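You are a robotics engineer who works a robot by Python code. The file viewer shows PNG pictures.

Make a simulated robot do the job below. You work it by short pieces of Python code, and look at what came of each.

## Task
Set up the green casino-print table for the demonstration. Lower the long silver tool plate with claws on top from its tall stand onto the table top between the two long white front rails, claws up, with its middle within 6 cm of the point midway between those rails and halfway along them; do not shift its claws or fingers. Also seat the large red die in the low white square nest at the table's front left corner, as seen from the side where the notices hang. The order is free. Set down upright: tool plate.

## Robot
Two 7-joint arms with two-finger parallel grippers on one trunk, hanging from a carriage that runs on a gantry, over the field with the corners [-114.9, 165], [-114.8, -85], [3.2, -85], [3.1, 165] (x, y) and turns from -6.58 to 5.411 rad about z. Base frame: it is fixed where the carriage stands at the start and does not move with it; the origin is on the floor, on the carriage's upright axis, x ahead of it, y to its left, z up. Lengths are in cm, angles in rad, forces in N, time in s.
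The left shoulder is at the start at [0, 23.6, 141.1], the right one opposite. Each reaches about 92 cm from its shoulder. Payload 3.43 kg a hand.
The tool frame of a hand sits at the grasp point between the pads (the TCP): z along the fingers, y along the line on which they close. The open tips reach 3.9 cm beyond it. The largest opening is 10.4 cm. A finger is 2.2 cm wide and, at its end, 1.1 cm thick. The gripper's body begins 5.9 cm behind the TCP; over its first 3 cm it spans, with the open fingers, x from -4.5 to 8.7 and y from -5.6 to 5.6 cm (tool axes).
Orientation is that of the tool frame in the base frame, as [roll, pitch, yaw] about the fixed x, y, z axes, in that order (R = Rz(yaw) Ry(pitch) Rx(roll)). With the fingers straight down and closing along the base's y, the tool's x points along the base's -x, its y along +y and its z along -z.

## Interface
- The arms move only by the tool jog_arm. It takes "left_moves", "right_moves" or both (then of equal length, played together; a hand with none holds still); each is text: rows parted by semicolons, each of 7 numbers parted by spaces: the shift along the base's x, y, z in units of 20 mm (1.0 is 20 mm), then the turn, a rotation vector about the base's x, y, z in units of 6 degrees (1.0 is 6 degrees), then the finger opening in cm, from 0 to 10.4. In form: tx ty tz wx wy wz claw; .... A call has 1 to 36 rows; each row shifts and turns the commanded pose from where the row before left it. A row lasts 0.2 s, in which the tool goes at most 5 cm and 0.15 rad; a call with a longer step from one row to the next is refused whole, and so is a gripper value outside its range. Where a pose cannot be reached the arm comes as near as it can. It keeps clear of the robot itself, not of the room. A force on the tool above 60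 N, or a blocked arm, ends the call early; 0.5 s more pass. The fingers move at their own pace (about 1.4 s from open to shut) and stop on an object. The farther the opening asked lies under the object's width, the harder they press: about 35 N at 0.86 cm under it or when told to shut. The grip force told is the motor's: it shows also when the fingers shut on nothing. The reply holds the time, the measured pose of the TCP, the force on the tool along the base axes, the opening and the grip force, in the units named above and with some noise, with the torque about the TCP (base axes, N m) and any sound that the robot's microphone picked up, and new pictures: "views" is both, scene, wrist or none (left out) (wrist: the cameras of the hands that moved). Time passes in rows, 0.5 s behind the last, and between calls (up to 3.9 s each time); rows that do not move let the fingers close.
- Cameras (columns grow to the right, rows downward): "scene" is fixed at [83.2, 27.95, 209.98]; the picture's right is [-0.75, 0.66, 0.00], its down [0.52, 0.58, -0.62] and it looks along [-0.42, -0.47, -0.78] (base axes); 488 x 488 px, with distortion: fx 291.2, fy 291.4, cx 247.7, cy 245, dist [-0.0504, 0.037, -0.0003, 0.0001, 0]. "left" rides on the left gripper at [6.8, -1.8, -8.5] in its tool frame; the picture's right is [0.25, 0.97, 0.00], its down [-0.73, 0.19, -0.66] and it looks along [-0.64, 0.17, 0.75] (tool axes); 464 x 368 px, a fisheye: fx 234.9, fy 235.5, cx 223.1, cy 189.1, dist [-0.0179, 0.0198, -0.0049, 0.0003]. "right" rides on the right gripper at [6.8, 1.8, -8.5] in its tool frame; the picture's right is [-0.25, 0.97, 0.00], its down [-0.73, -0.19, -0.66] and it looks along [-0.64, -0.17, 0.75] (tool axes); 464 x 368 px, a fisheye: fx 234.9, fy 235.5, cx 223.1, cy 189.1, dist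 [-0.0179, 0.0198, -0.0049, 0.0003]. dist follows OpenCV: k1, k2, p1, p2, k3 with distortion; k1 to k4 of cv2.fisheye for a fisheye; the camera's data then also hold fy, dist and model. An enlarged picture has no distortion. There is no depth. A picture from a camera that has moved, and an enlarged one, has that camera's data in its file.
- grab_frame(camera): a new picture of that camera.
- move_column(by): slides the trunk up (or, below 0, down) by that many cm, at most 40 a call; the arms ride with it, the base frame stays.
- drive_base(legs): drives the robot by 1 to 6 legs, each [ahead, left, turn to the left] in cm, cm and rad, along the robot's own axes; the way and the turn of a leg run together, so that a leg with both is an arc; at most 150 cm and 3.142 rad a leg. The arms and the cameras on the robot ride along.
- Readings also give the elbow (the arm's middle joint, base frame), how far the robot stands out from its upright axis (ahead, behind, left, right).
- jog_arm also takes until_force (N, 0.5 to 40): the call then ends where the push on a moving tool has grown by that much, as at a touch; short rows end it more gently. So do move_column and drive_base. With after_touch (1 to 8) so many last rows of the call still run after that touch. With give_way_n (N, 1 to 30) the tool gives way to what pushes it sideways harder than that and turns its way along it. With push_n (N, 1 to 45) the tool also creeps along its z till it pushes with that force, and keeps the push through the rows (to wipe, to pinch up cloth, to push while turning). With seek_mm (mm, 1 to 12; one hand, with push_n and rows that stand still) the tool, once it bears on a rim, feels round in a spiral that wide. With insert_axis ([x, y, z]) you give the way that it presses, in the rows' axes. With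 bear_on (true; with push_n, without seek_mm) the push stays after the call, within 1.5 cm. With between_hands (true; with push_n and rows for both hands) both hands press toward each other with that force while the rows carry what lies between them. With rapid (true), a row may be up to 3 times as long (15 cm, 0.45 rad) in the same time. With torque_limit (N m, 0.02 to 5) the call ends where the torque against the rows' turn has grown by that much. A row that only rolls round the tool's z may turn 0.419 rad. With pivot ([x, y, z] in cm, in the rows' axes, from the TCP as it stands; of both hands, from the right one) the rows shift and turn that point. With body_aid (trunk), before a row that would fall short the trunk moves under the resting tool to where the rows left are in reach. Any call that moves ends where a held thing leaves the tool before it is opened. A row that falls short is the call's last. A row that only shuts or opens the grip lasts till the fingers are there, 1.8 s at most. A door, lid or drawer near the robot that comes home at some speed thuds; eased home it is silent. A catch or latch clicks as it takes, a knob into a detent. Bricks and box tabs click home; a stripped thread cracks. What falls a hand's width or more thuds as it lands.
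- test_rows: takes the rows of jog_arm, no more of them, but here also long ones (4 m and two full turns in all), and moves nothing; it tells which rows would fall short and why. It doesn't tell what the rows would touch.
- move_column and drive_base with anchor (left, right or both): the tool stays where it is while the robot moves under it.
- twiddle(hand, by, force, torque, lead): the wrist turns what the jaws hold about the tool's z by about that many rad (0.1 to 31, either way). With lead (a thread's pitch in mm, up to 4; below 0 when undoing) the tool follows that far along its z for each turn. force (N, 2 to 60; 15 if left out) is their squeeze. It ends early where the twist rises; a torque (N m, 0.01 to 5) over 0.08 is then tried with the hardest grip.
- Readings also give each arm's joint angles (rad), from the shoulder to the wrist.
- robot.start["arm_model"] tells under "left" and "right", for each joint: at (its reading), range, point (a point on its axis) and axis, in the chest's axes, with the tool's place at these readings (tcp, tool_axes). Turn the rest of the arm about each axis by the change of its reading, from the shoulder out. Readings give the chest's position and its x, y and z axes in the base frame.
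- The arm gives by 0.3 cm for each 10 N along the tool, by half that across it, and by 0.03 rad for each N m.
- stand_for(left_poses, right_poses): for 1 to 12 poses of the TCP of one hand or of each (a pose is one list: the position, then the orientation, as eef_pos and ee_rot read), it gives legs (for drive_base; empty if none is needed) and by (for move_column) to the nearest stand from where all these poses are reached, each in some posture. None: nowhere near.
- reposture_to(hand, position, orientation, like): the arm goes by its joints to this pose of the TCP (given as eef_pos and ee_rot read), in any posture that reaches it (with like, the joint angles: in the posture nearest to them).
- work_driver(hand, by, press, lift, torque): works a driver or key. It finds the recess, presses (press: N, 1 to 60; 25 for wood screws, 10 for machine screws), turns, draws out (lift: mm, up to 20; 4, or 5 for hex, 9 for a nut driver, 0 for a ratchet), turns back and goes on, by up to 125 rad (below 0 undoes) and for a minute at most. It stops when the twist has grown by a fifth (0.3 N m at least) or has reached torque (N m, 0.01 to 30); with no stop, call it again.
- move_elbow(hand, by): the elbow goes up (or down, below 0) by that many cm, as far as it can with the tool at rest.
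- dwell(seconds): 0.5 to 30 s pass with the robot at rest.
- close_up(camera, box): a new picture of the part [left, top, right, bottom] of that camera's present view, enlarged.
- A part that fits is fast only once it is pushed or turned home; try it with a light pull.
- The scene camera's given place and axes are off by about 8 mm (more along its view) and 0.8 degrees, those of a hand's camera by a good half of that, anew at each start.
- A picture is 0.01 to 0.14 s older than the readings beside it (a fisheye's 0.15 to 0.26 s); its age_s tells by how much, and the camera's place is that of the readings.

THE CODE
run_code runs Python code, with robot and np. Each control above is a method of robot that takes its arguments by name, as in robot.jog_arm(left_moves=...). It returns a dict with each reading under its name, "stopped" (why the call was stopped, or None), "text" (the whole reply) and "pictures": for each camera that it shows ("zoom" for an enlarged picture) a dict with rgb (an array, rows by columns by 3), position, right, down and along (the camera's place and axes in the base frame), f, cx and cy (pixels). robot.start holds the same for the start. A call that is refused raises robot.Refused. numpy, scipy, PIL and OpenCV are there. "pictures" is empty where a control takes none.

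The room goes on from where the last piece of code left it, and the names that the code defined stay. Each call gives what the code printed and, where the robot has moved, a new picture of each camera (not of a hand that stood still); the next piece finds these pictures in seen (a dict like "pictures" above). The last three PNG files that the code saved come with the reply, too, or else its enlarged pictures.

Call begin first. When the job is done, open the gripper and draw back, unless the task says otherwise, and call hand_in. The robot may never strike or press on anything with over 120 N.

Request:
begin()

```text
The code runs in /workdir/runs/start0.
time_s: 0.0
left_eef_pos: [47.05, 21.32, 117.26]
left_ee_rot: [3.14, 0.0, -3.14]
left_contact_force: [-0.7, 0.1, 0.3]
left_torque: [0.0, 0.02, 0.01]
left_gripper_width: 10.4
left_grip_force: 0.0
left_joint angles: [-0.047, -0.278, 1.546, 0.791, 1.847, 2.861, 1.894]
left_elbow: [12.03, 23.05, 124.28]
right_eef_pos: [41.65, -23.39, 115.99]
right_ee_rot: [3.141, 0.003, 3.141]
right_contact_force: [0.1, 0.1, -0.6]
right_torque: [0.0, -0.02, -0.01]
right_gripper_width: 10.41
right_grip_force: 0.0
right_joint angles: [-0.007, -0.616, 1.66, 1.021, 1.847, 2.861, 1.854]
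right_elbow: [6.46, -23.39, 123.26]
trunk travel left (down, up): [-42.4, 21.6]
robot x, y, heading: [0.0, -0.06, -0.001]
stands out: [52.9, 16.6, 31.0, 30.7]
chest position: [0.13, 0.03, 141.02]
chest axes: [[1.0, 0.0, 0.0], [0.0, 1.0, 0.0], [0.0, 0.0, 1.0]]
at 0 s; pictures: scene, right, left
```

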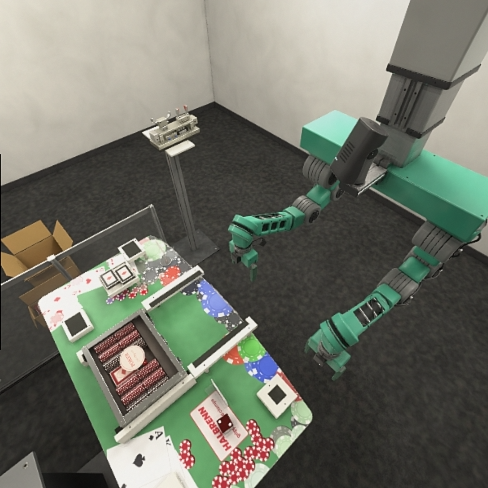

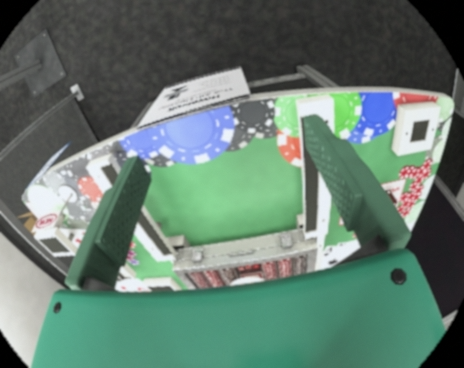

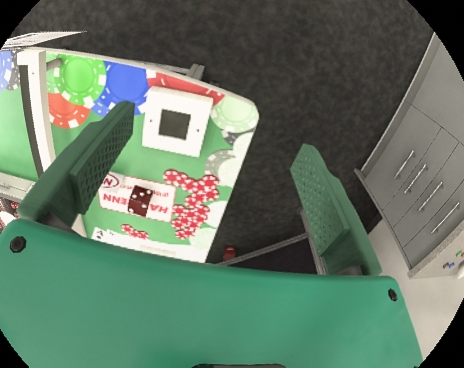

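```python
import json
print(robot.start.keys())
for k,p in robot.start['pictures'].items():
    print(k,{a:(b if a!='rgb' else b.shape) for a,b in p.items()})
print(robot.start['arm_model'])
from PIL import Image
def save(p,name): Image.fromarray(p['rgb']).save(name)
r=robot.close_up(camera='scene',box=[125,85,225,185]); save(r['pictures']['zoom'],'a.png'); z1=r['pictures']['zoom']
print({a:(b if a!='rgb' else b.shape) for a,b in z1.items()})
r=robot.close_up(camera='scene',box=[20,220,200,400]); save(r['pictures']['zoom'],'b.png')
r=robot.close_up(camera='scene',box=[150,310,330,488]); save(r['pictures']['zoom'],'c.png')
```

```text
dict_keys(['stopped', 'text', 'time_s', 'left_eef_pos', 'left_ee_rot', 'left_contact_force', 'left_torque', 'left_gripper_width', 'left_grip_force', 'left_joint angles', 'left_elbow', 'right_eef_pos', 'right_ee_rot', 'right_contact_force', 'right_torque', 'right_gripper_width', 'right_grip_force', 'right_joint angles', 'right_elbow', 'trunk travel left (down, up)', 'robot x, y, heading', 'stands out', 'chest position', 'chest axes', 'pictures', 'arm_model'])
scene {'position': array([ 83.2 ,  27.95, 209.98]), 'right': array([-0.7474,  0.6644,  0.    ]), 'down': array([ 0.5188,  0.5835, -0.6248]), 'along': array([-0.4151, -0.467 , -0.7808]), 'f': 291.2, 'cx': 247.7, 'cy': 245.0, 'fy': 291.4, 'dist': array([-0.0504,  0.037 , -0.0003,  0.0001,  0.    ]), 'model': 'radial', 'age_s': 0.126, 'rgb': (488, 488, 3)}
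right {'position': array([ 34.65, -21.47, 124.73]), 'right': array([0.2534, 0.9674, 0.0019]), 'down': array([ 0.7252, -0.1913,  0.6614]), 'along': array([ 0.6402, -0.1663, -0.75  ]), 'f': 234.9, 'cx': 223.1, 'cy': 189.1, 'fy': 235.5, 'dist': array([-0.0179,  0.0198, -0.0049,  0.0003]), 'model': 'fisheye', 'age_s': 0.238, 'rgb': (368, 464, 3)}
left {'position': array([ 40.21,  19.62, 125.94]), 'right': array([-2.528e-01,  9.675e-01,  3.000e-04]), 'down': array([0.7298, 0.1905, 0.6565]), 'along': array([ 0.6352,  0.1662, -0.7542]), 'f': 234.9, 'cx': 223.1, 'cy': 189.1, 'fy': 235.5, 'dist': array([-0.0179,  0.0198, -0.0049,  0.0003]), 'model': 'fisheye', 'age_s': 0.171, 'rgb': (368, 464, 3)}
{'left': {'at': [-0.04747, -0.27786, 1.54723, 0.79098, 1.84691, 2.8599, 1.89455], 'range': [[-1.8675, 1.8675], [-1.15192, 2.16421], [-0.45379, 1.65806], [0.03491, 2.56563], [-2.86234, 2.86234], [-2.86234, 2.86234], [-3.00197, 3.00197]], 'point': [[0.0, 23.59, 10.28], [0.0, 23.59, 0.0], [-4.43, 23.8, -15.55], [12.1, 23.01, -16.77], [24.49, 22.43, -14.41], [47.07, 21.35, -2.37], [47.07, 21.35, -9.37]], 'axis': [[0.0, 0.0, 1.0], [-0.0475, -0.9989, 0.0], [-0.0475, -0.9989, 0.0], [-0.0475, -0.9989, 0.0], [-0.8816, 0.042, -0.4701], [-0.821, 0.2754, 0.5002], [0.0, 0.0, 1.0]], 'slides': [False, False, False, False, False, False, False], 'tcp': [47.07, 21.35, -23.82], 'tool_axes': [[-1.0, 0.0, 0.0], [0.0, 1.0, 0.0], [0.0, 0.0, -1.0]]}, 'right': {'at': [-0.00681, -0.61628, 1.65998, 1.02067, 1.84656, 2.86007, 1.85371], 'range': [[-1.8675, 1.8675], [-1.15192, 2.16421], [-0.45379, 1.65806], [0.03491, 2.56563], [-2.86234, 2.86234], [-2.86234, 2.86234], [-3.00197, 3.00197]], 'point': [[0.0, -23.59, 10.28], [0.0, -23.59, 0.0], [-9.34, -23.65, -13.19], [6.52, -23.55, -18.08], [18.91, -23.46, -15.68], [41.46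, -23.31, -3.54], [41.49, -23.31, -10.54]], 'axis': [[0.0, 0.0, -1.0], [0.0067, -1.0, 0.0], [0.0067, -1.0, 0.0], [0.0067, -1.0, 0.0], [0.8806, 0.0059, 0.4739], [0.8337, 0.2414, -0.4967], [0.0043, -0.0003, -1.0]], 'slides': [False, False, False, False, False, False, False], 'tcp': [41.55, -23.32, -24.99], 'tool_axes': [[-1.0, 0.0001, -0.0043], [0.0002, 1.0, -0.0003], [0.0043, -0.0003, -1.0]]}}
{'position': array([ 83.2 ,  27.95, 209.98]), 'right': array([-0.7474,  0.6644,  0.    ]), 'down': array([ 0.5188,  0.5835, -0.6248]), 'along': array([-0.4151, -0.467 , -0.7808]), 'f': 1389.4, 'cx': 595.6, 'cy': 774.8, 'age_s': 0.126, 'rgb': (488, 488, 3)}
at 0 s; pictures: a.png, b.png, c.png
```

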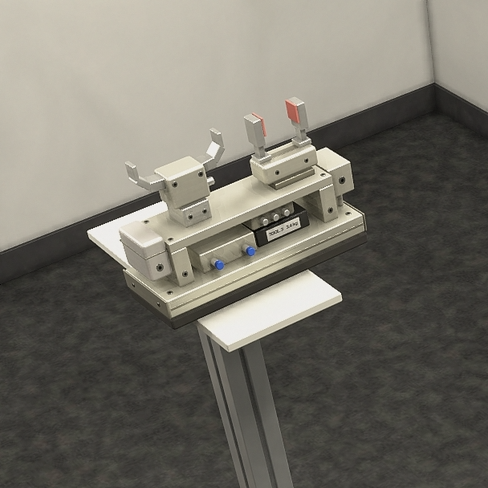

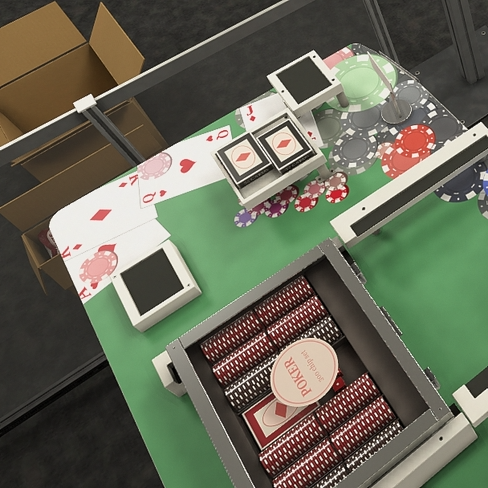

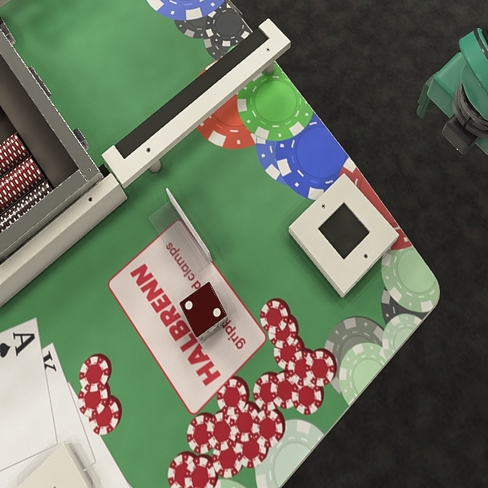

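```python
import cv2
from scipy.spatial.transform import Rotation as Rot
np.set_printoptions(precision=2,suppress=True,linewidth=150)
def ray(p,u,v):
    K=np.array([[p['f'],0,p['cx']],[0,p.get('fy',p['f']),p['cy']],[0,0,1.]])
    m=p.get('model')
    pt=np.array([[[u,v]]],float)
    if m=='fisheye':
        x=(u-p['cx'])/p['f']; y=(v-p['cy'])/p['fy']; td=np.hypot(x,y); th=td; k=p['dist']
        for i in range(20):
            th=td/(1+k[0]*th**2+k[1]*th**4+k[2]*th**6+k[3]*th**8)
        d=np.array([x/td*np.sin(th),y/td*np.sin(th),np.cos(th)]) if td>1e-9 else np.array([0,0,1.])
    elif m=='radial':
        xy=cv2.undistortPoints(pt,K,np.array(p['dist']))[0,0]; d=np.array([xy[0],xy[1],1])
    else:
        d=np.array([(u-p['cx'])/p['f'],(v-p['cy'])/p['f'],1])
    w=d[0]*np.array(p['right'])+d[1]*np.array(p['down'])+d[2]*np.array(p['along'])
    return np.array(p['position']),w/np.linalg.norm(w)
def onz(p,u,v,z):
    o,d=ray(p,u,v); return o+d*(z-o[2])/d[2]
def onplane(p,u,v,ax,val):
    o,d=ray(p,u,v); return o+d*(val-o[ax])/d[ax]
def tri(*obs):
    A=np.zeros((3,3));b=np.zeros(3);rs=[]
    for p,u,v in obs:
        o,d=ray(p,u,v);M=np.eye(3)-np.outer(d,d);A+=M;b+=M@o;rs.append((o,M))
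    X=np.linalg.solve(A,b)
    return X,[round(float(np.linalg.norm(M@(X-o))),2) for o,M in rs]
def proj(p,X):
    X=np.array(X,float)-p['position']; c=np.array([X@p['right'],X@p['down'],X@p['along']])
    m=p.get('model')
    if m=='fisheye':
        r=np.hypot(c[0],c[1]);th=np.arctan2(r,c[2]);k=p['dist'];td=th*(1+k[0]*th**2+k[1]*th**4+k[2]*th**6+k[3]*th**8)
        return np.array([p['cx']+p['f']*td*c[0]/r,p['cy']+p['fy']*td*c[1]/r])
    x,y=c[0]/c[2],c[1]/c[2]
    if m=='radial':
        k=p['dist'];r2=x*x+y*y;s=1+k[0]*r2+k[1]*r2*r2+k[4]*r2**3
        x,y=x*s+2*k[2]*x*y+k[3]*(r2+2*x*x),y*s+k[2]*(r2+2*y*y)+2*k[3]*x*y
    return np.array([p['cx']+p['f']*x,p['cy']+p.get('fy',p['f'])*y])
def zoom(cam,box,name=None):
    p=robot.close_up(camera=cam,box=box)['pictures']['zoom']
    if name: save(p,name)
    return p
S0=robot.start['pictures']['scene'];L0=robot.start['pictures']['left'];R0=robot.start['pictures']['right']
print('die',tri((S0,224.5,422),(L0,141,199)))
print('nest',tri((S0,277,395.5),(L0,174,124)),tri((S0,277,395.5),(R0,420,131)))
print('stand foot',onz(S0,198,247,0))
for z in (100,110,120,130,140): print(z,onz(S0,173,135,z),onz(S0,181,148,z))
za=zoom('scene',[135,95,210,170],'a.png')
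zb=zoom('scene',[135,255,275,395],'b.png')
zc=zoom('scene',[130,140,260,290],'c.png')
```

```text
die (array([79.52, 10.75, 88.38]), [0.39, 0.39])
nest (array([59.08, 16.65, 88.79]), [0.96, 0.96]) (array([59.7 , 17.07, 88.4 ]), [0.83, 0.83])
stand foot [   7.3  -126.25    0.  ]
100 [  -1.72 -146.51  100.  ] [   3.01 -129.1   100.  ]
110 [   6.   -130.65  110.  ] [  10.3  -114.82  110.  ]
120 [  13.72 -114.78  120.  ] [  17.59 -100.54  120.  ]
130 [ 21.44 -98.92 130.  ] [ 24.89 -86.26 130.  ]
140 [ 29.16 -83.06 140.  ] [ 32.18 -71.98 140.  ]
at 0 s; pictures: a.png, b.png, c.png
```

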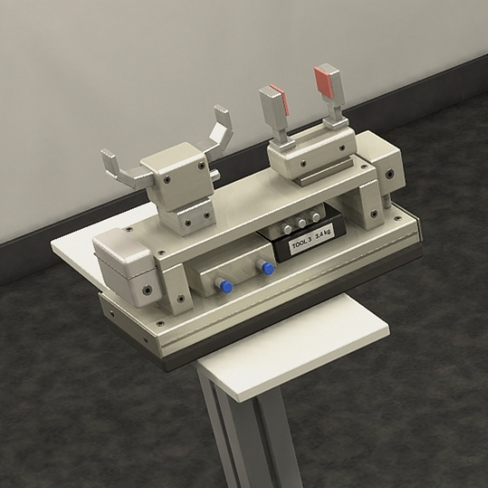

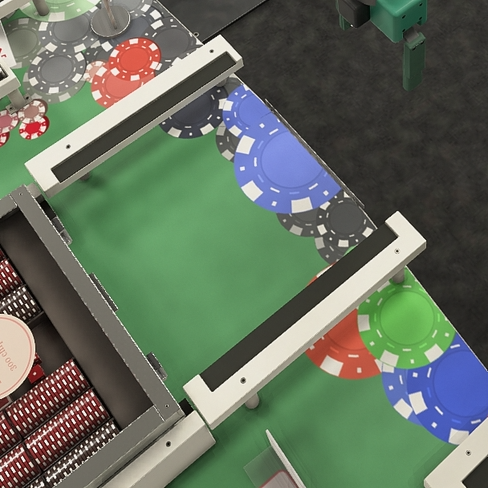

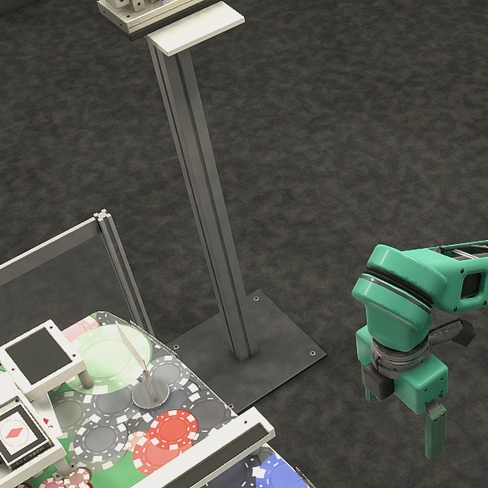

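```python
za=zoom('scene',[170,120,194,144],'a.png')
zb=zoom('right',[130,55,270,135],'b.png')
zc=zoom('left',[100,70,240,230],'c.png')
print(onz(S0,193.5,243,0), tri((S0,193.5,243),(R0,35,67)))
```

```text
[   7.67 -132.92    0.  ] (array([  17.53, -111.94,   27.3 ]), [0.06, 0.06])
at 0 s; pictures: a.png, b.png, c.png
```

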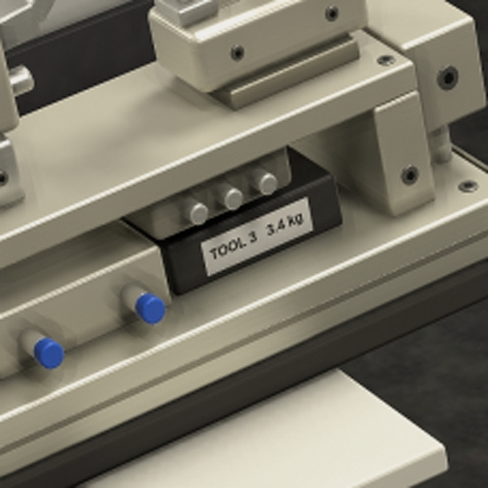

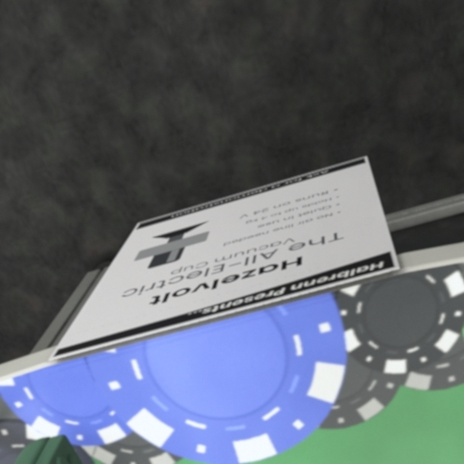

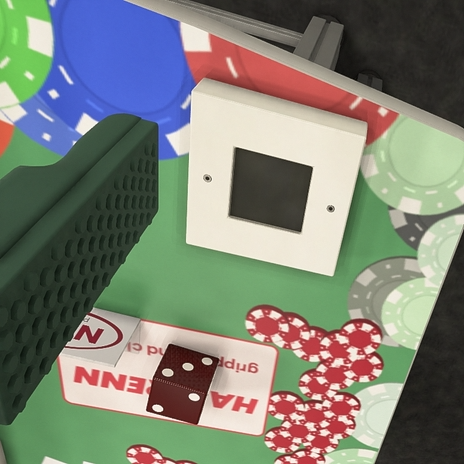

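```python
last=robot.start
def Rof(rpy): return Rot.from_euler('xyz',rpy)
def pose(h): return np.array(last[h+'_eef_pos'],float),Rof(last[h+'_ee_rot'])
grip={'left':10.4,'right':10.4}
def show(r):
    print('t',r['time_s'],'stopped',r['stopped'])
    for h in ('left','right'):
        print(' ',h,r[h+'_eef_pos'],r[h+'_ee_rot'],'F',r[h+'_contact_force'],'T',r[h+'_torque'],'w',r[h+'_gripper_width'],r[h+'_grip_force'])
def mkrows(dp,rv,g,n,ease=False):
    if ease:
        s=np.linspace(0,1,n+1); s=0.5-0.5*np.cos(np.pi*s); w=np.diff(s)
    else: w=np.ones(n)/n
    return ['%.4f %.4f %.4f %.4f %.4f %.4f %.2f'%(*(dp*k/2),*(np.degrees(rv)*k/6),g) for k in w]
def plan(left=None,right=None,step=2.5,rstep=0.1,ease=False,hold=0):
    T={};n=1
    for h,t in (('left',left),('right',right)):
        if t is None: continue
        p,R=pose(h); tp,tR=t[0],t[1]
        g=t[2] if len(t)>2 and t[2] is not None else grip[h]
        dp=np.zeros(3) if tp is None else np.array(tp,float)-p
        rv=np.zeros(3) if tR is None else (tR*R.inv()).as_rotvec()
        T[h]=(dp,rv,g); k=1.57 if ease else 1
        n=max(n,int(np.ceil(k*np.linalg.norm(dp)/step)),int(np.ceil(k*np.linalg.norm(rv)/rstep)))
    n=min(n,36-hold)
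    return {h+'_moves':'; '.join(mkrows(*T[h],n,ease)+['0 0 0 0 0 0 %.2f'%T[h][2]]*hold) for h in T},T
def goto(left=None,right=None,step=2.5,rstep=0.1,ease=False,hold=0,views='none',quiet=False,**kw):
    global last
    a,T=plan(left,right,step,rstep,ease,hold)
    if views!='none': kw['views']=views
    r=robot.jog_arm(**a,**kw); last=r
    for h in T: grip[h]=T[h][2]
    if not quiet: show(r)
    return r
def test(left=None,right=None,**k):
    a,T=plan(left,right,**k); print(robot.test_rows(**a)['text'])
def down(yaw=0,tilt=0):
    # fingers down; tool x = -heading dir ; tilt>0 leans fingers toward heading
    return Rot.from_euler('z',yaw)*Rot.from_euler('y',-tilt)*Rof([np.pi,0,np.pi])
def grab(c): return robot.grab_frame(camera=c)['pictures'][c]
r=goto(left=([66,14,108],down(0,-0.25)),ease=True,hold=2)
print(r['text'])
L1=grab('left')
```

```text
t 3.2 stopped None
  left [64.25, 14.54, 108.92] [3.141, -0.225, -3.14] F [0.4, -0.1, 0.2] T [-0.01, 0.03, 0.01] w 10.4 0.0
  right [41.64, -23.39, 115.99] [3.141, 0.005, 3.141] F [0.4, -0.5, -0.2] T [-0.01, 0.01, 0.02] w 10.41 0.1
time_s: 3.2
left_eef_pos: [64.25, 14.54, 108.92]
left_ee_rot: [3.141, -0.225, -3.14]
left_contact_force: [0.4, -0.1, 0.2]
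left_torque: [-0.01, 0.03, 0.01]
left_gripper_width: 10.4
left_grip_force: 0.0
left_joint angles: [-0.131, 1.342, -0.068, 0.222, 2.436, 2.131, 2.539]
left_elbow: [32.19, 19.49, 135.96]
left hand out of reach, approached as far as the arm can: row 13 (row 13: the arm is stretched; short by 1.0 cm and 0.017 rad)
right_eef_pos: [41.64, -23.39, 115.99]
right_ee_rot: [3.141, 0.005, 3.141]
right_contact_force: [0.4, -0.5, -0.2]
right_torque: [-0.01, 0.01, 0.02]
right_gripper_width: 10.41
right_grip_force: 0.1
right_joint angles: [-0.007, -0.616, 1.658, 1.023, 1.847, 2.859, 1.854]
right_elbow: [6.46, -23.39, 123.26]
left joints allow a turn about the tool's z of: [5.585, -0.524]
trunk travel left (down, up): [-42.4, 21.6]
robot x, y, heading: [0.0, -0.06, -0.001]
stands out: [75.4, 16.6, 31.5, 30.7]
chest position: [0.12, 0.03, 141.06]
chest axes: [[1.0, 0.0, -0.0001], [0.0, 1.0, 0.0], [0.0001, 0.0, 1.0]]
at 3 s; pictures: scene, left
```

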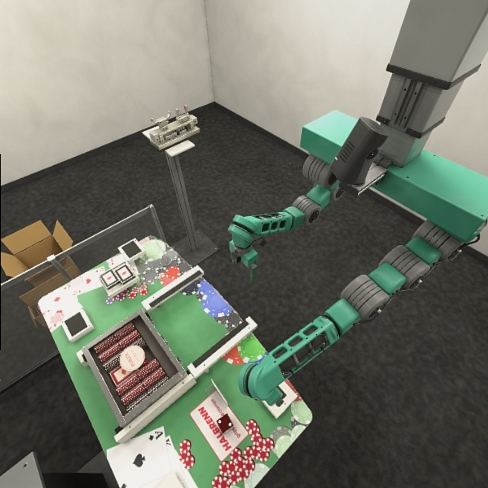

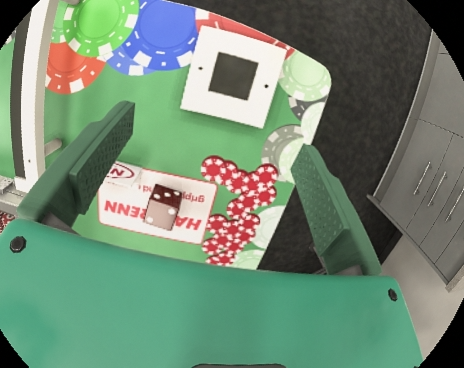

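```python
z1a=zoom('left',[115,160,205,250],'a.png')
z1b=zoom('left',[172,15,292,135],'b.png')
zs=zoom('scene',[200,398,248,446],'c.png')
print(robot.stand_for(left_poses=[[79.5,10.8,88,np.pi,0,np.pi],[79.5,10.8,102,np.pi,0,np.pi],[59.3,16.8,88,np.pi,0,np.pi],[59.3,16.8,102,np.pi,0,np.pi]])['text'])
```

```text
legs: [[2.86, -0.01, 0.0], [0.0, 0.0, -1.047]]
by: -10.0
at 3 s; pictures: scene, a.png, b.png, c.png
```

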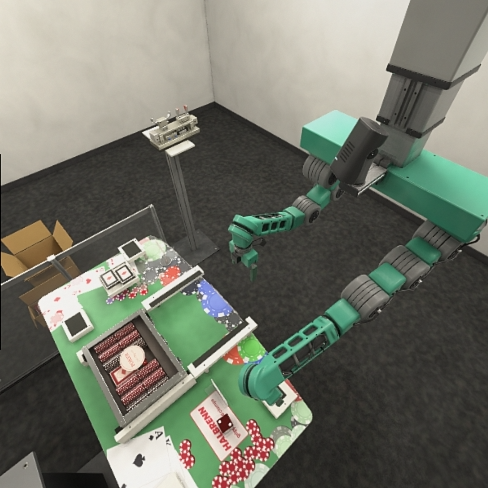

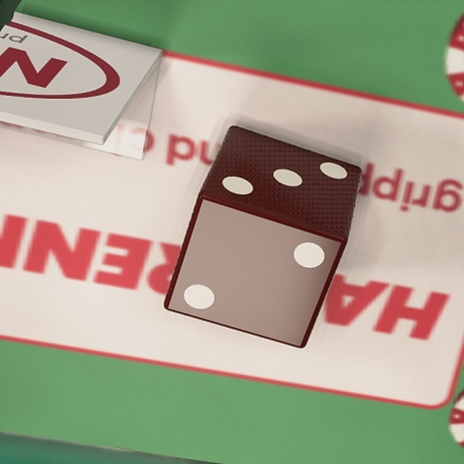

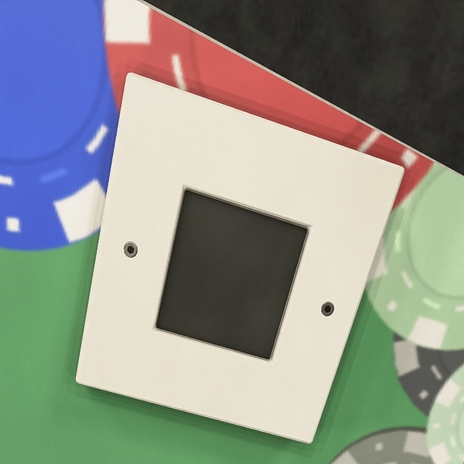

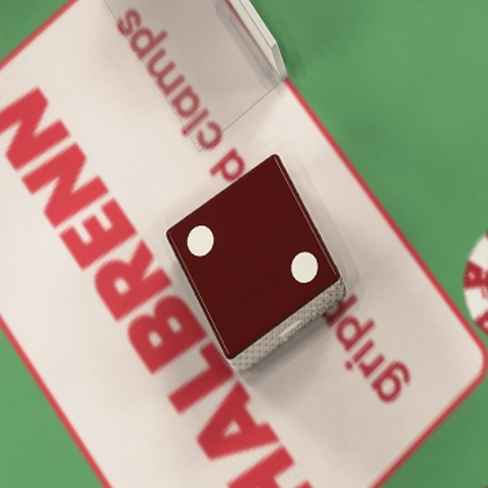

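```python
for a,b in [((207,178),(130,249)),((331,208),(327,309)),((192,92),(127,72)),((366,122),(405,168)),((335,276),(313,443)),((186,243),(76,382)),((233,147),(184,186)),((311,164),(310,226)),((303,233),(272,361)),((228,216),(155,328))]:
    print('nest',tri((zc,*a),(z1b,*b)))
for a,b,c in [((192,399),(309,254),(304,267)),((158,408),(199,296),(201,241)),((153,381),(200,197),(277,153)),((207,391),(347,237),(343,275)),((198,425),(304,348),(229,360)),((146,415),(164,308),(166,233))]:
    print('die',tri((zc,*a),(z1a,*b)),tri((zc,*a),(z1a,*b),(zs,*c)))
print(tri((zc,169,343),(z1a,232,126)),tri((zc,219,353),(z1a,362,165)))
```

```text
nest (array([59.26, 11.6 , 88.93]), [0.07, 0.07])
nest (array([59.37, 20.14, 88.8 ]), [0.03, 0.03])
nest (array([53.85, 10.4 , 88.83]), [0.05, 0.05])
nest (array([53.54, 21.54, 87.4 ]), [0.33, 0.33])
nest (array([64.88, 21.45, 88.84]), [0.01, 0.01])
nest (array([64.78, 10.33, 88.94]), [0.08, 0.08])
nest (array([56.66, 13.17, 88.93]), [0.09, 0.09])
nest (array([56.64, 18.35, 88.71]), [0.14, 0.14])
nest (array([61.92, 18.51, 88.66]), [0.02, 0.02])
nest (array([61.84, 13.18, 88.85]), [0.09, 0.09])
die (array([78.13, 11.88, 92.  ]), [0.04, 0.04]) (array([78.61, 12.34, 91.4 ]), [0.61, 0.45, 1.06])
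die (array([80.96,  8.8 , 91.19]), [0.03, 0.03]) (array([80.82,  9.34, 91.29]), [0.52, 0.49, 1.0])
die (array([77.05,  8.58, 91.72]), [0.01, 0.01]) (array([77.07,  9.08, 91.67]), [0.5, 0.49, 1.0])
die (array([78.05, 12.86, 90.87]), [0.04, 0.04]) (array([77.81, 13.41, 91.06]), [0.54, 0.52, 1.06])
die (array([82.37, 12.27, 91.15]), [0.02, 0.02]) (array([82.36, 12.76, 91.09]), [0.49, 0.51, 1.0])
die (array([80.75,  8.08, 92.33]), [0.04, 0.04]) (array([81.54,  8.38, 91.52]), [0.51, 0.51, 0.98])
(array([77.51,  8.4 , 86.36]), [0.09, 0.09]) (array([78.5 , 12.78, 85.46]), [0.16, 0.16])
at 3 s; pictures: none, as the robot has not moved
```

```python
for z in (91.0,91.4):
    P=np.array([onz(z1a,*b,z) for b in [(200,197),(347,237),(304,348),(164,308)]]);print(P,P.mean(0),[ (round(np.linalg.norm(P[i]-P[i-1]),2),round(np.degrees(np.arctan2(*(P[i]-P[i-1])[[1,0]])),1)) for i in range(4)])
goto(left=([62,14,112],down(0,0)),ease=True,hold=1)
r=robot.drive_base(legs=[[2.5,0,0],[0,0,-1.047]],anchor='left'); last=r; print(r['text'])
```

```text
[[77.52  8.47 91.  ]
 [77.99 12.9  91.  ]
 [82.49 12.25 91.  ]
 [81.8   7.8  91.  ]] [79.95 10.35 91.  ] [(np.float64(4.34), np.float64(171.1)), (np.float64(4.45), np.float64(83.9)), (np.float64(4.54), np.float64(-8.2)), (np.float64(4.5), np.float64(-98.7))]
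[[77.26  8.53 91.4 ]
 [77.72 12.9  91.4 ]
 [82.16 12.26 91.4 ]
 [81.48  7.87 91.4 ]] [79.65 10.39 91.4 ] [(np.float64(4.28), np.float64(171.1)), (np.float64(4.39), np.float64(83.9)), (np.float64(4.48), np.float64(-8.2)), (np.float64(4.44), np.float64(-98.7))]
t 4.7 stopped None
  left [62.01, 14.0, 112.03] [-3.14, 0.002, -3.14] F [-0.6, -0.9, 0.1] T [-0.03, -0.04, -0.02] w 10.4 0.0
  right [41.65, -23.39, 115.98] [3.141, 0.003, 3.141] F [-0.2, 0.1, 0.2] T [-0.02, -0.02, -0.01] w 10.41 0.0
time_s: 14.3
left_eef_pos: [61.78, 14.67, 111.97]
left_ee_rot: [-3.139, 0.0, -3.135]
left_contact_force: [0.1, 0.5, 0.8]
left_torque: [-0.01, 0.0, 0.01]
left_gripper_width: 10.4
left_grip_force: 0.0
left_joint angles: [1.107, -0.667, 1.374, 1.3, 2.007, 2.684, 1.941]
left_elbow: [26.12, 12.65, 120.71]
right_eef_pos: [3.5, -47.71, 116.11]
right_ee_rot: [3.141, 0.004, 2.106]
right_contact_force: [-0.3, 0.8, 0.0]
right_torque: [-0.03, 0.01, 0.01]
right_gripper_width: 10.41
right_grip_force: 0.0
right_joint angles: [-0.007, -0.571, 1.499, 1.131, 1.861, 2.847, 1.868]
right_elbow: [-14.45, -17.41, 123.12]
trunk travel left (down, up): [-44.7, 19.3]
robot x, y, heading: [2.23, -0.02, -1.035]
stands out: [47.2, 16.1, 64.8, 30.7]
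chest position: [2.49, -0.0, 143.31]
chest axes: [[0.5087, -0.8609, 0.0], [0.8609, 0.5087, 0.0], [0.0, 0.0, 1.0]]
at 14 s; pictures: scene, right, left
```

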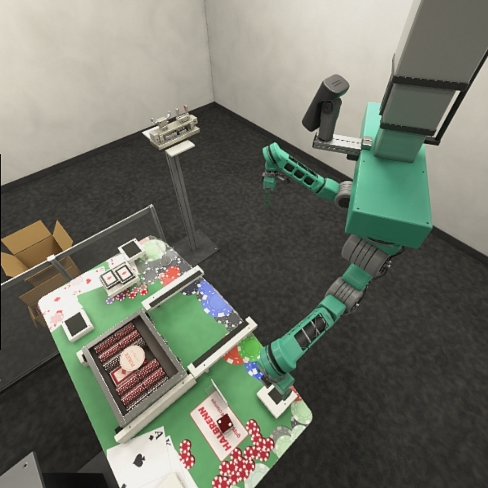

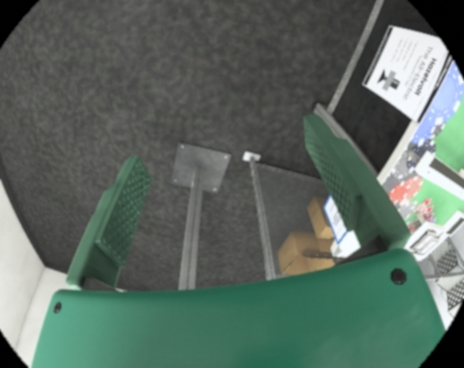

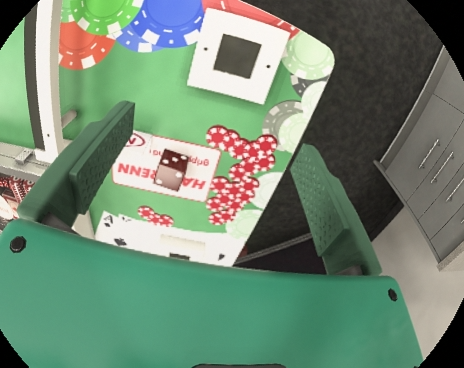

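```python
r=robot.move_column(by=-10);last=r;show(r)
goto(left=([72,8,108],down(0,0)),ease=True,hold=2)
L2=grab('left')
z2a=zoom('left',[120,70,280,230],'a.png')
zs2=zoom('scene',[195,370,255,440],'b.png')
```

```text
t 16.1 stopped None
  left [61.91, 14.69, 101.92] [-3.139, 0.0, -3.135] F [0.0, 0.0, 0.0] T [-0.02, 0.0, 0.01] w 10.4 0.1
  right [3.53, -47.69, 106.08] [3.141, 0.004, 2.106] F [-0.1, 0.5, 0.5] T [0.01, -0.04, 0.01] w 10.41 0.0
t 18.4 stopped None
  left [71.99, 8.11, 108.03] [-3.141, -0.004, 3.137] F [0.3, 0.2, -0.1] T [0.01, -0.01, -0.02] w 10.4 0.1
  right [3.54, -47.69, 106.07] [3.141, 0.006, 2.106] F [0.0, -0.4, 0.4] T [0.02, -0.01, -0.03] w 10.41 0.0
at 18 s; pictures: scene, right, left, a.png, b.png
```

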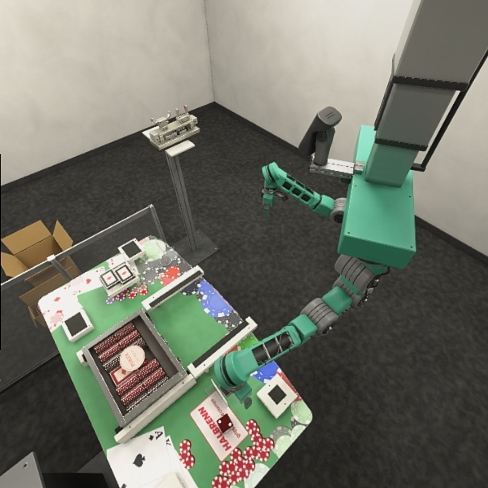

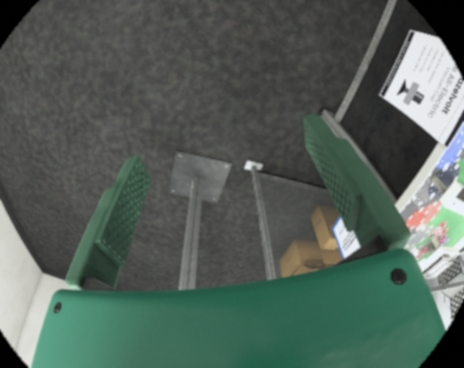

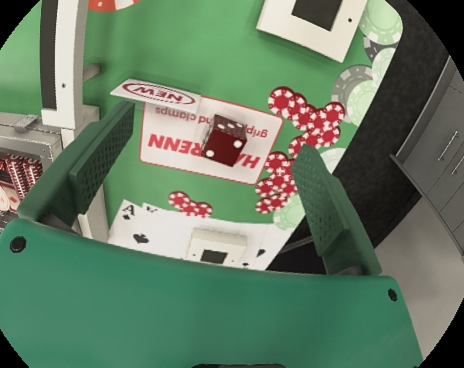

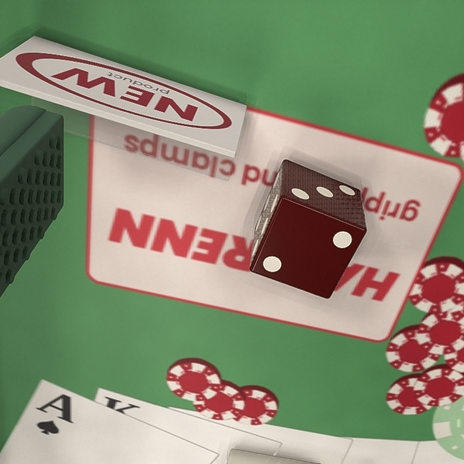

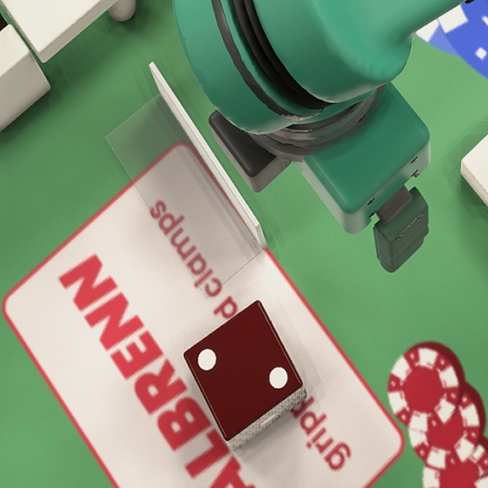

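```python
print('sign top',tri((z1a,103,143),(z2a,236,156)),'bottom',tri((z1a,163,47),(z2a,247,103)),'foot',tri((z1a,142,159),(z2a,233,179)))
for a,b,c in [((192,399),(309,254),(342,240)),((158,408),(199,296),(272,264)),((153,381),(200,197),(281,196)),((207,391),(347,237),(367,226)),((198,425),(304,348),(330,298)),((146,415),(164,308),(250,270))]:
    print('die',tri((z1a,*b),(z2a,*c)),tri((zc,*a),(z1a,*b),(z2a,*c)))
print('bottom',tri((z1a,232,126),(z2a,285,159)),tri((z1a,362,165),(z2a,359,185)))
print('print',tri((z1a,452,404),(z2a,387,339)))
```

```text
sign top (array([75.51,  5.96, 92.29]), [0.01, 0.01]) bottom (array([75.36,  5.94, 85.96]), [0.02, 0.02]) foot (array([78.85,  5.94, 87.37]), [0.02, 0.02])
die (array([79.13, 11.87, 90.64]), [0.03, 0.03]) (array([78.68, 11.78, 91.41]), [0.07, 0.15, 0.08])
die (array([81.42,  8.76, 90.64]), [0.02, 0.02]) (array([81.21,  8.74, 90.95]), [0.04, 0.06, 0.03])
die (array([77.62,  8.4 , 90.73]), [0.07, 0.07]) (array([77.33,  8.43, 91.34]), [0.09, 0.09, 0.13])
die (array([78.1 , 12.87, 90.76]), [0.06, 0.06]) (array([78.03, 12.84, 90.87]), [0.02, 0.07, 0.05])
die (array([82.63, 12.25, 90.84]), [0.01, 0.01]) (array([82.53, 12.24, 90.99]), [0.03, 0.03, 0.02])
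die (array([82.11,  7.73, 90.61]), [0.0, 0.0]) (array([81.54,  7.81, 91.52]), [0.15, 0.14, 0.14])
bottom (array([77.61,  8.46, 86.22]), [0.01, 0.01]) (array([78.24, 12.88, 85.92]), [0.1, 0.1])
print (array([88.63, 18.28, 85.53]), [0.02, 0.02])
at 18 s; pictures: none, as the robot has not moved
```

```python
goto(left=([57,8,102],down(0,0)),ease=True,hold=2)
L3=grab('left'); c=proj(L3,[59.3,15.85,88.85]); print(c)
z3=zoom('left',[int(c[0]-75),int(c[1]-75),int(c[0]+75),int(c[1]+75)],'a.png')
zs3=zoom('scene',[252,370,302,420],'b.png')
```

```text
t 21.1 stopped None
  left [56.81, 7.84, 101.92] [3.141, 0.005, -3.136] F [0.3, -0.3, -0.7] T [-0.02, -0.02, 0.02] w 10.4 0.1
  right [3.54, -47.69, 106.03] [3.141, 0.004, 2.106] F [0.4, -0.8, -0.7] T [0.01, -0.02, 0.0] w 10.41 0.1
[290.16 134.63]
at 21 s; pictures: scene, left, a.png, b.png
```

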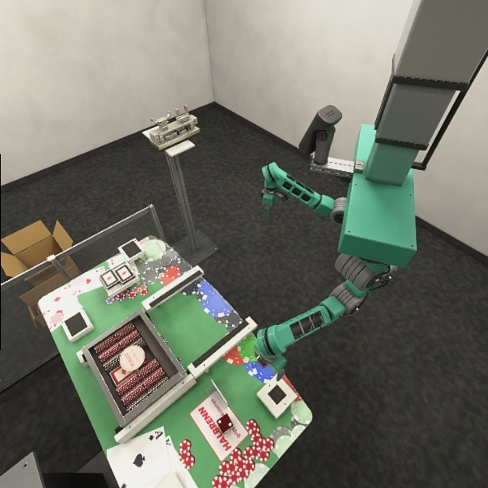

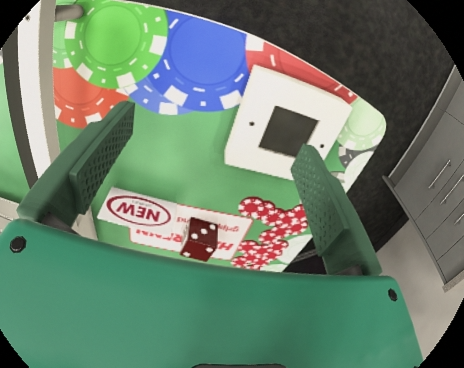

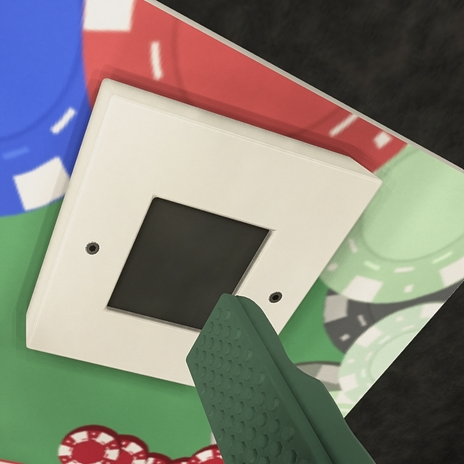

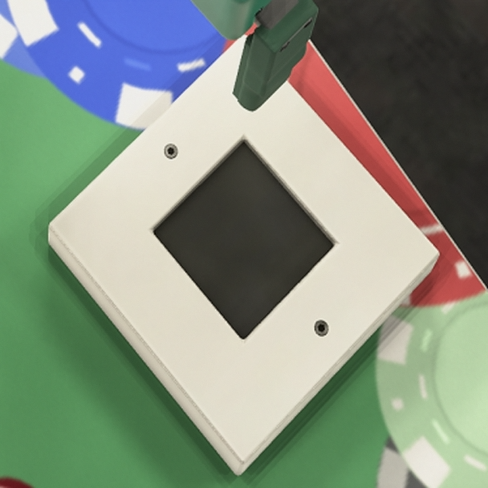

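```python
for a,b,c in [((207,178),(130,249),(92,248)),((331,208),(327,309),(275,297)),((233,147),(184,186),(153,195)),((311,164),(310,226),(274,230)),((228,216),(155,328),(105,310))]:
    print('nest',tri((z1b,*b),(z3,*c)),tri((zc,*a),(z1b,*b),(z3,*c)))
yaw=np.radians(-8.3)
goto(left=([68,10.3,104],down(yaw,0),7.0),ease=True)
test(left=([80.1,10.33,92],down(yaw,0)))
goto(left=([80.1,10.33,100],down(yaw,0),7.0),ease=True,hold=2)
z4=zoom('left',[140,40,300,200],'a.png')
```

```text
nest (array([59.32, 11.6 , 88.81]), [0.07, 0.07]) (array([59.3 , 11.56, 88.87]), [0.06, 0.1, 0.06])
nest (array([59.4 , 20.12, 88.85]), [0.04, 0.04]) (array([59.39, 20.13, 88.8 ]), [0.04, 0.04, 0.05])
nest (array([56.7 , 13.2 , 88.61]), [0.07, 0.07]) (array([56.68, 13.13, 88.8 ]), [0.07, 0.12, 0.05])
nest (array([56.72, 18.45, 88.74]), [0.04, 0.04]) (array([56.65, 18.35, 88.82]), [0.17, 0.12, 0.06])
nest (array([61.93, 13.17, 88.87]), [0.1, 0.1]) (array([61.89, 13.14, 88.85]), [0.09, 0.12, 0.11])
t 23.2 stopped None
  left [68.19, 10.5, 104.0] [3.141, 0.002, 2.997] F [-0.1, 0.4, 0.8] T [-0.01, -0.01, -0.03] w 6.99 0.0
  right [3.53, -47.69, 106.03] [3.141, 0.004, 2.106] F [-0.4, -0.2, 0.2] T [0.01, -0.02, -0.03] w 10.41 0.1
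every row is in reach
t 25.4 stopped None
  left [80.08, 10.33, 100.02] [-3.141, -0.002, 2.995] F [-0.6, 0.1, 0.5] T [0.01, -0.02, 0.01] w 6.99 0.1
  right [3.54, -47.69, 106.03] [3.141, 0.004, 2.106] F [-0.5, -0.5, -0.6] T [-0.04, 0.01, -0.02] w 10.41 0.0
at 25 s; pictures: scene, left, a.png
```

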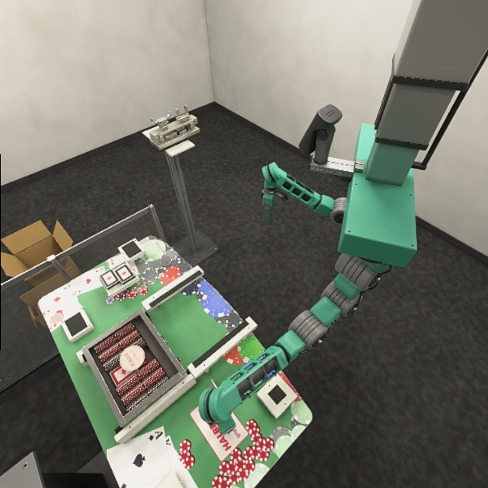

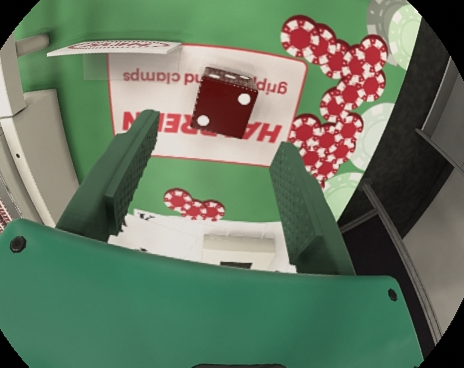

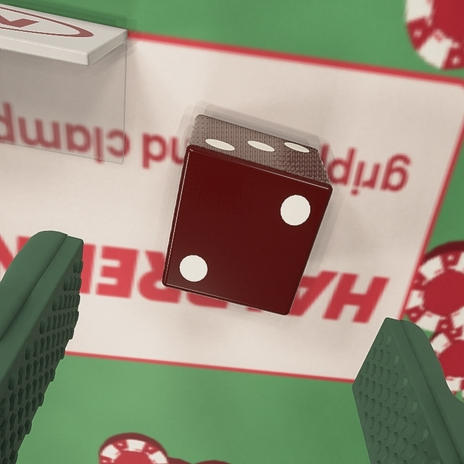

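```python
P=np.array([tri((z1a,*b),(z2a,*c),(z4,*d))[0] for b,c,d in [((200,197),(281,196),(188,146)),((347,237),(367,226),(333,186)),((304,348),(330,298),(289,315)),((164,308),(250,270),(162,285))]]);print(P,P.mean(0))
P=np.array([onz(z4,*b,P[:,2].mean()) for b in [(188,146),(333,186),(289,315),(162,285)]]);print(P,P.mean(0))
c=P.mean(0)
goto(left=([c[0],c[1],91.7],down(yaw,0),7.0),step=1,hold=1,until_force=6)
z5=grab('left');save(z5,'a.png')
```

```text
[[77.43  8.44 91.03]
 [78.06 12.89 90.82]
 [82.47 12.25 91.03]
 [81.95  7.76 90.79]] [79.98 10.33 90.92]
[[77.41  8.49 90.92]
 [78.04 12.93 90.92]
 [82.5  12.32 90.92]
 [81.85  7.81 90.92]] [79.95 10.39 90.92]
t 29.1 stopped None
  left [79.76, 10.39, 91.77] [-3.141, -0.002, 2.995] F [0.1, 0.4, -0.1] T [-0.04, 0.0, 0.02] w 6.99 0.1
  right [3.54, -47.68, 106.03] [3.141, 0.004, 2.106] F [0.2, -0.8, -0.3] T [0.03, 0.01, -0.03] w 10.41 0.1
at 29 s; pictures: scene, left, a.png
```

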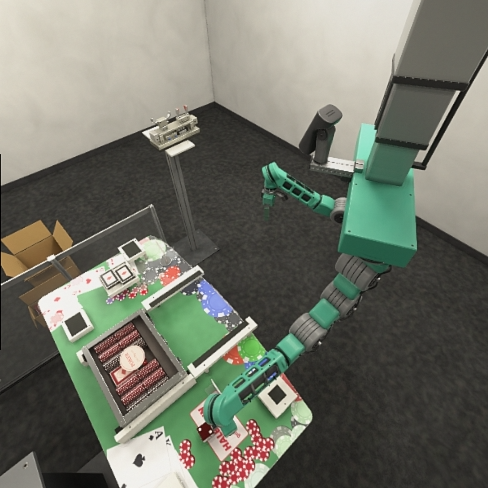

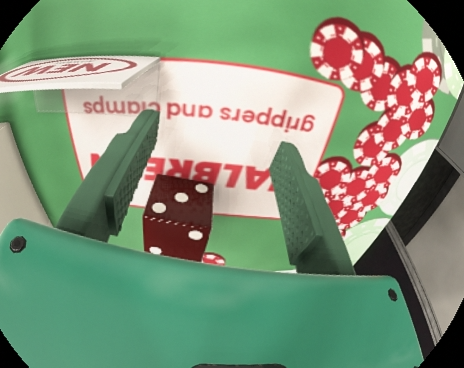

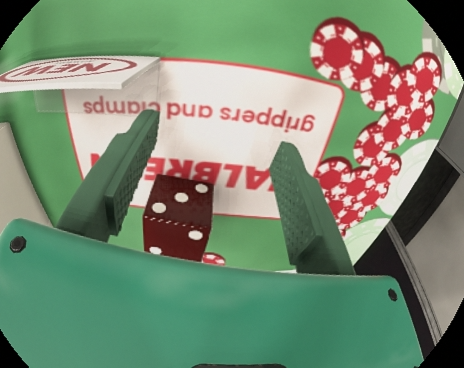

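```python
print(last['text'])
z5a=zoom('left',[125,160,235,270],'a.png')
goto(left=([79.9,10.35,101],down(yaw,0),7.0),step=1.5,hold=3)
z6=zoom('left',[120,90,280,250],'b.png')
zs6=zoom('scene',[180,395,250,465],'c.png')
```

```text
time_s: 29.1
left_eef_pos: [79.76, 10.39, 91.77]
left_ee_rot: [-3.141, -0.002, 2.995]
left_contact_force: [0.1, 0.4, -0.1]
left_torque: [-0.04, 0.0, 0.02]
left_gripper_width: 6.99
left_grip_force: 0.1
left_joint angles: [1.007, 0.243, 0.71, 0.714, 2.447, 2.058, 2.332]
left_elbow: [42.26, 11.49, 113.3]
right_eef_pos: [3.54, -47.68, 106.03]
right_ee_rot: [3.141, 0.004, 2.106]
right_contact_force: [0.2, -0.8, -0.3]
right_torque: [0.03, 0.01, -0.03]
right_gripper_width: 10.41
right_grip_force: 0.1
right_joint angles: [-0.007, -0.534, 1.379, 1.21, 1.89, 2.813, 1.897]
right_elbow: [-14.78, -17.21, 113.45]
left joints allow a turn about the tool's z of: [5.411, -0.698]
trunk travel left (down, up): [-36.5, 27.5]
robot x, y, heading: [2.23, -0.02, -1.035]
stands out: [47.3, 15.6, 77.2, 30.7]
chest position: [2.55, -0.07, 135.31]
chest axes: [[0.5087, -0.8609, -0.0001], [0.8609, 0.5087, 0.0], [0.0001, 0.0, 1.0]]
t 31.2 stopped None
  left [80.1, 10.28, 100.98] [-3.141, -0.002, 2.995] F [-0.7, 0.4, 0.1] T [-0.02, 0.0, -0.03] w 6.99 0.1
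  right [3.55, -47.69, 106.03] [3.141, 0.004, 2.106] F [0.2, 0.0, -0.5] T [0.0, 0.0, -0.02] w 10.41 0.1
at 31 s; pictures: scene, left, a.png, b.png, c.png
```

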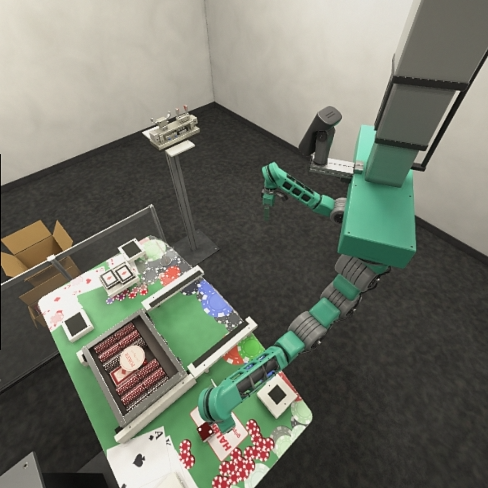

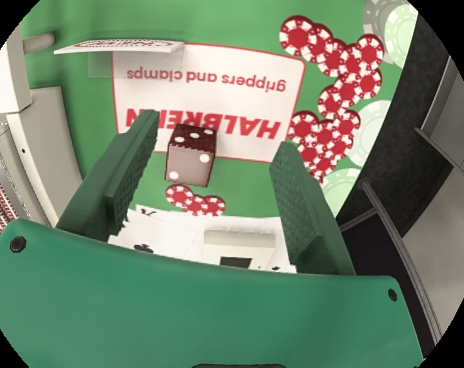

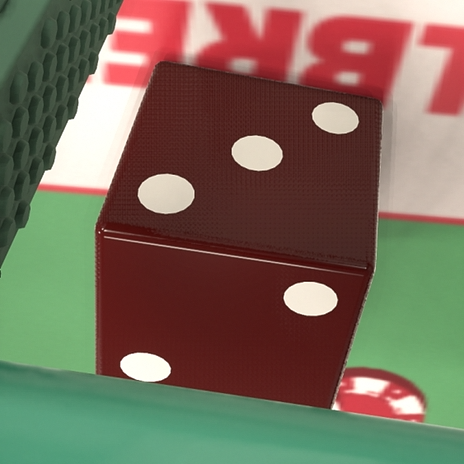

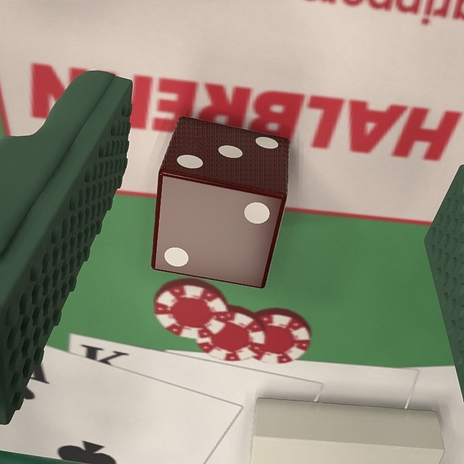

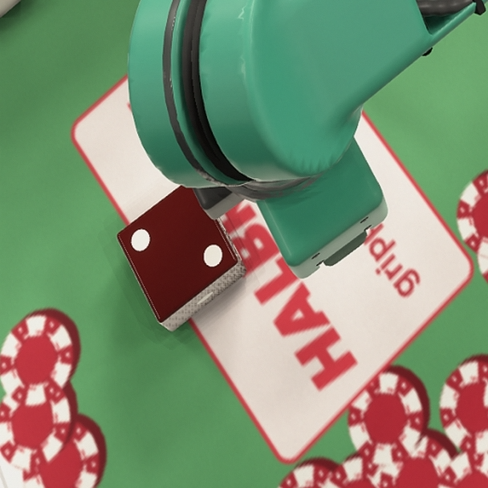

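```python
print(tri((z5a,310,298),(z6,257,212)),tri((z5a,146,367),(z6,176,257)))
def square(P): 
    print(P,P.mean(0),[(round(float(np.linalg.norm(P[i]-P[i-1])),2),round(float(np.degrees(np.arctan2(*(P[i]-P[i-1])[[1,0]]))),1)) for i in range(4)])
P=np.array([onz(z6,*b,90.85) for b in [(159,171),(288,193),(265,288),(151,269)]]);square(P)
c=P.mean(0)
test(left=([c[0],c[1],91.7],down(yaw,0)))
```

```text
(array([86.02,  9.08, 90.1 ]), [0.0, 0.0]) (array([88.5 ,  5.94, 90.14]), [0.01, 0.01])
[[84.2   5.61 90.85]
 [84.6  10.15 90.85]
 [89.14  9.63 90.85]
 [88.64  5.09 90.85]] [86.64  7.62 90.85] [(4.47, 173.3), (4.55, 85.0), (4.57, -6.5), (4.57, -96.3)]
every row is in reach
at 31 s; pictures: scene
```

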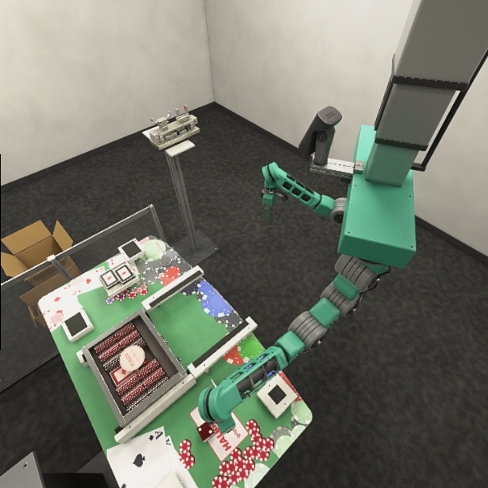

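```python
yaw=np.radians(-6.2)
goto(left=([86.7,7.6,97.5],down(yaw,0),7.5),step=1.5,hold=3)
z7=zoom('left',[140,40,300,200],'a.png')
```

```text
t 33.1 stopped None
  left [86.64, 7.59, 97.59] [3.138, -0.002, 3.033] F [-0.2, -0.5, 0.6] T [0.02, -0.01, 0.03] w 7.48 0.0
  right [3.55, -47.69, 106.04] [3.141, 0.004, 2.106] F [-0.2, 0.1, 1.0] T [0.01, -0.03, -0.03] w 10.41 0.0
at 33 s; pictures: scene, left, a.png
```

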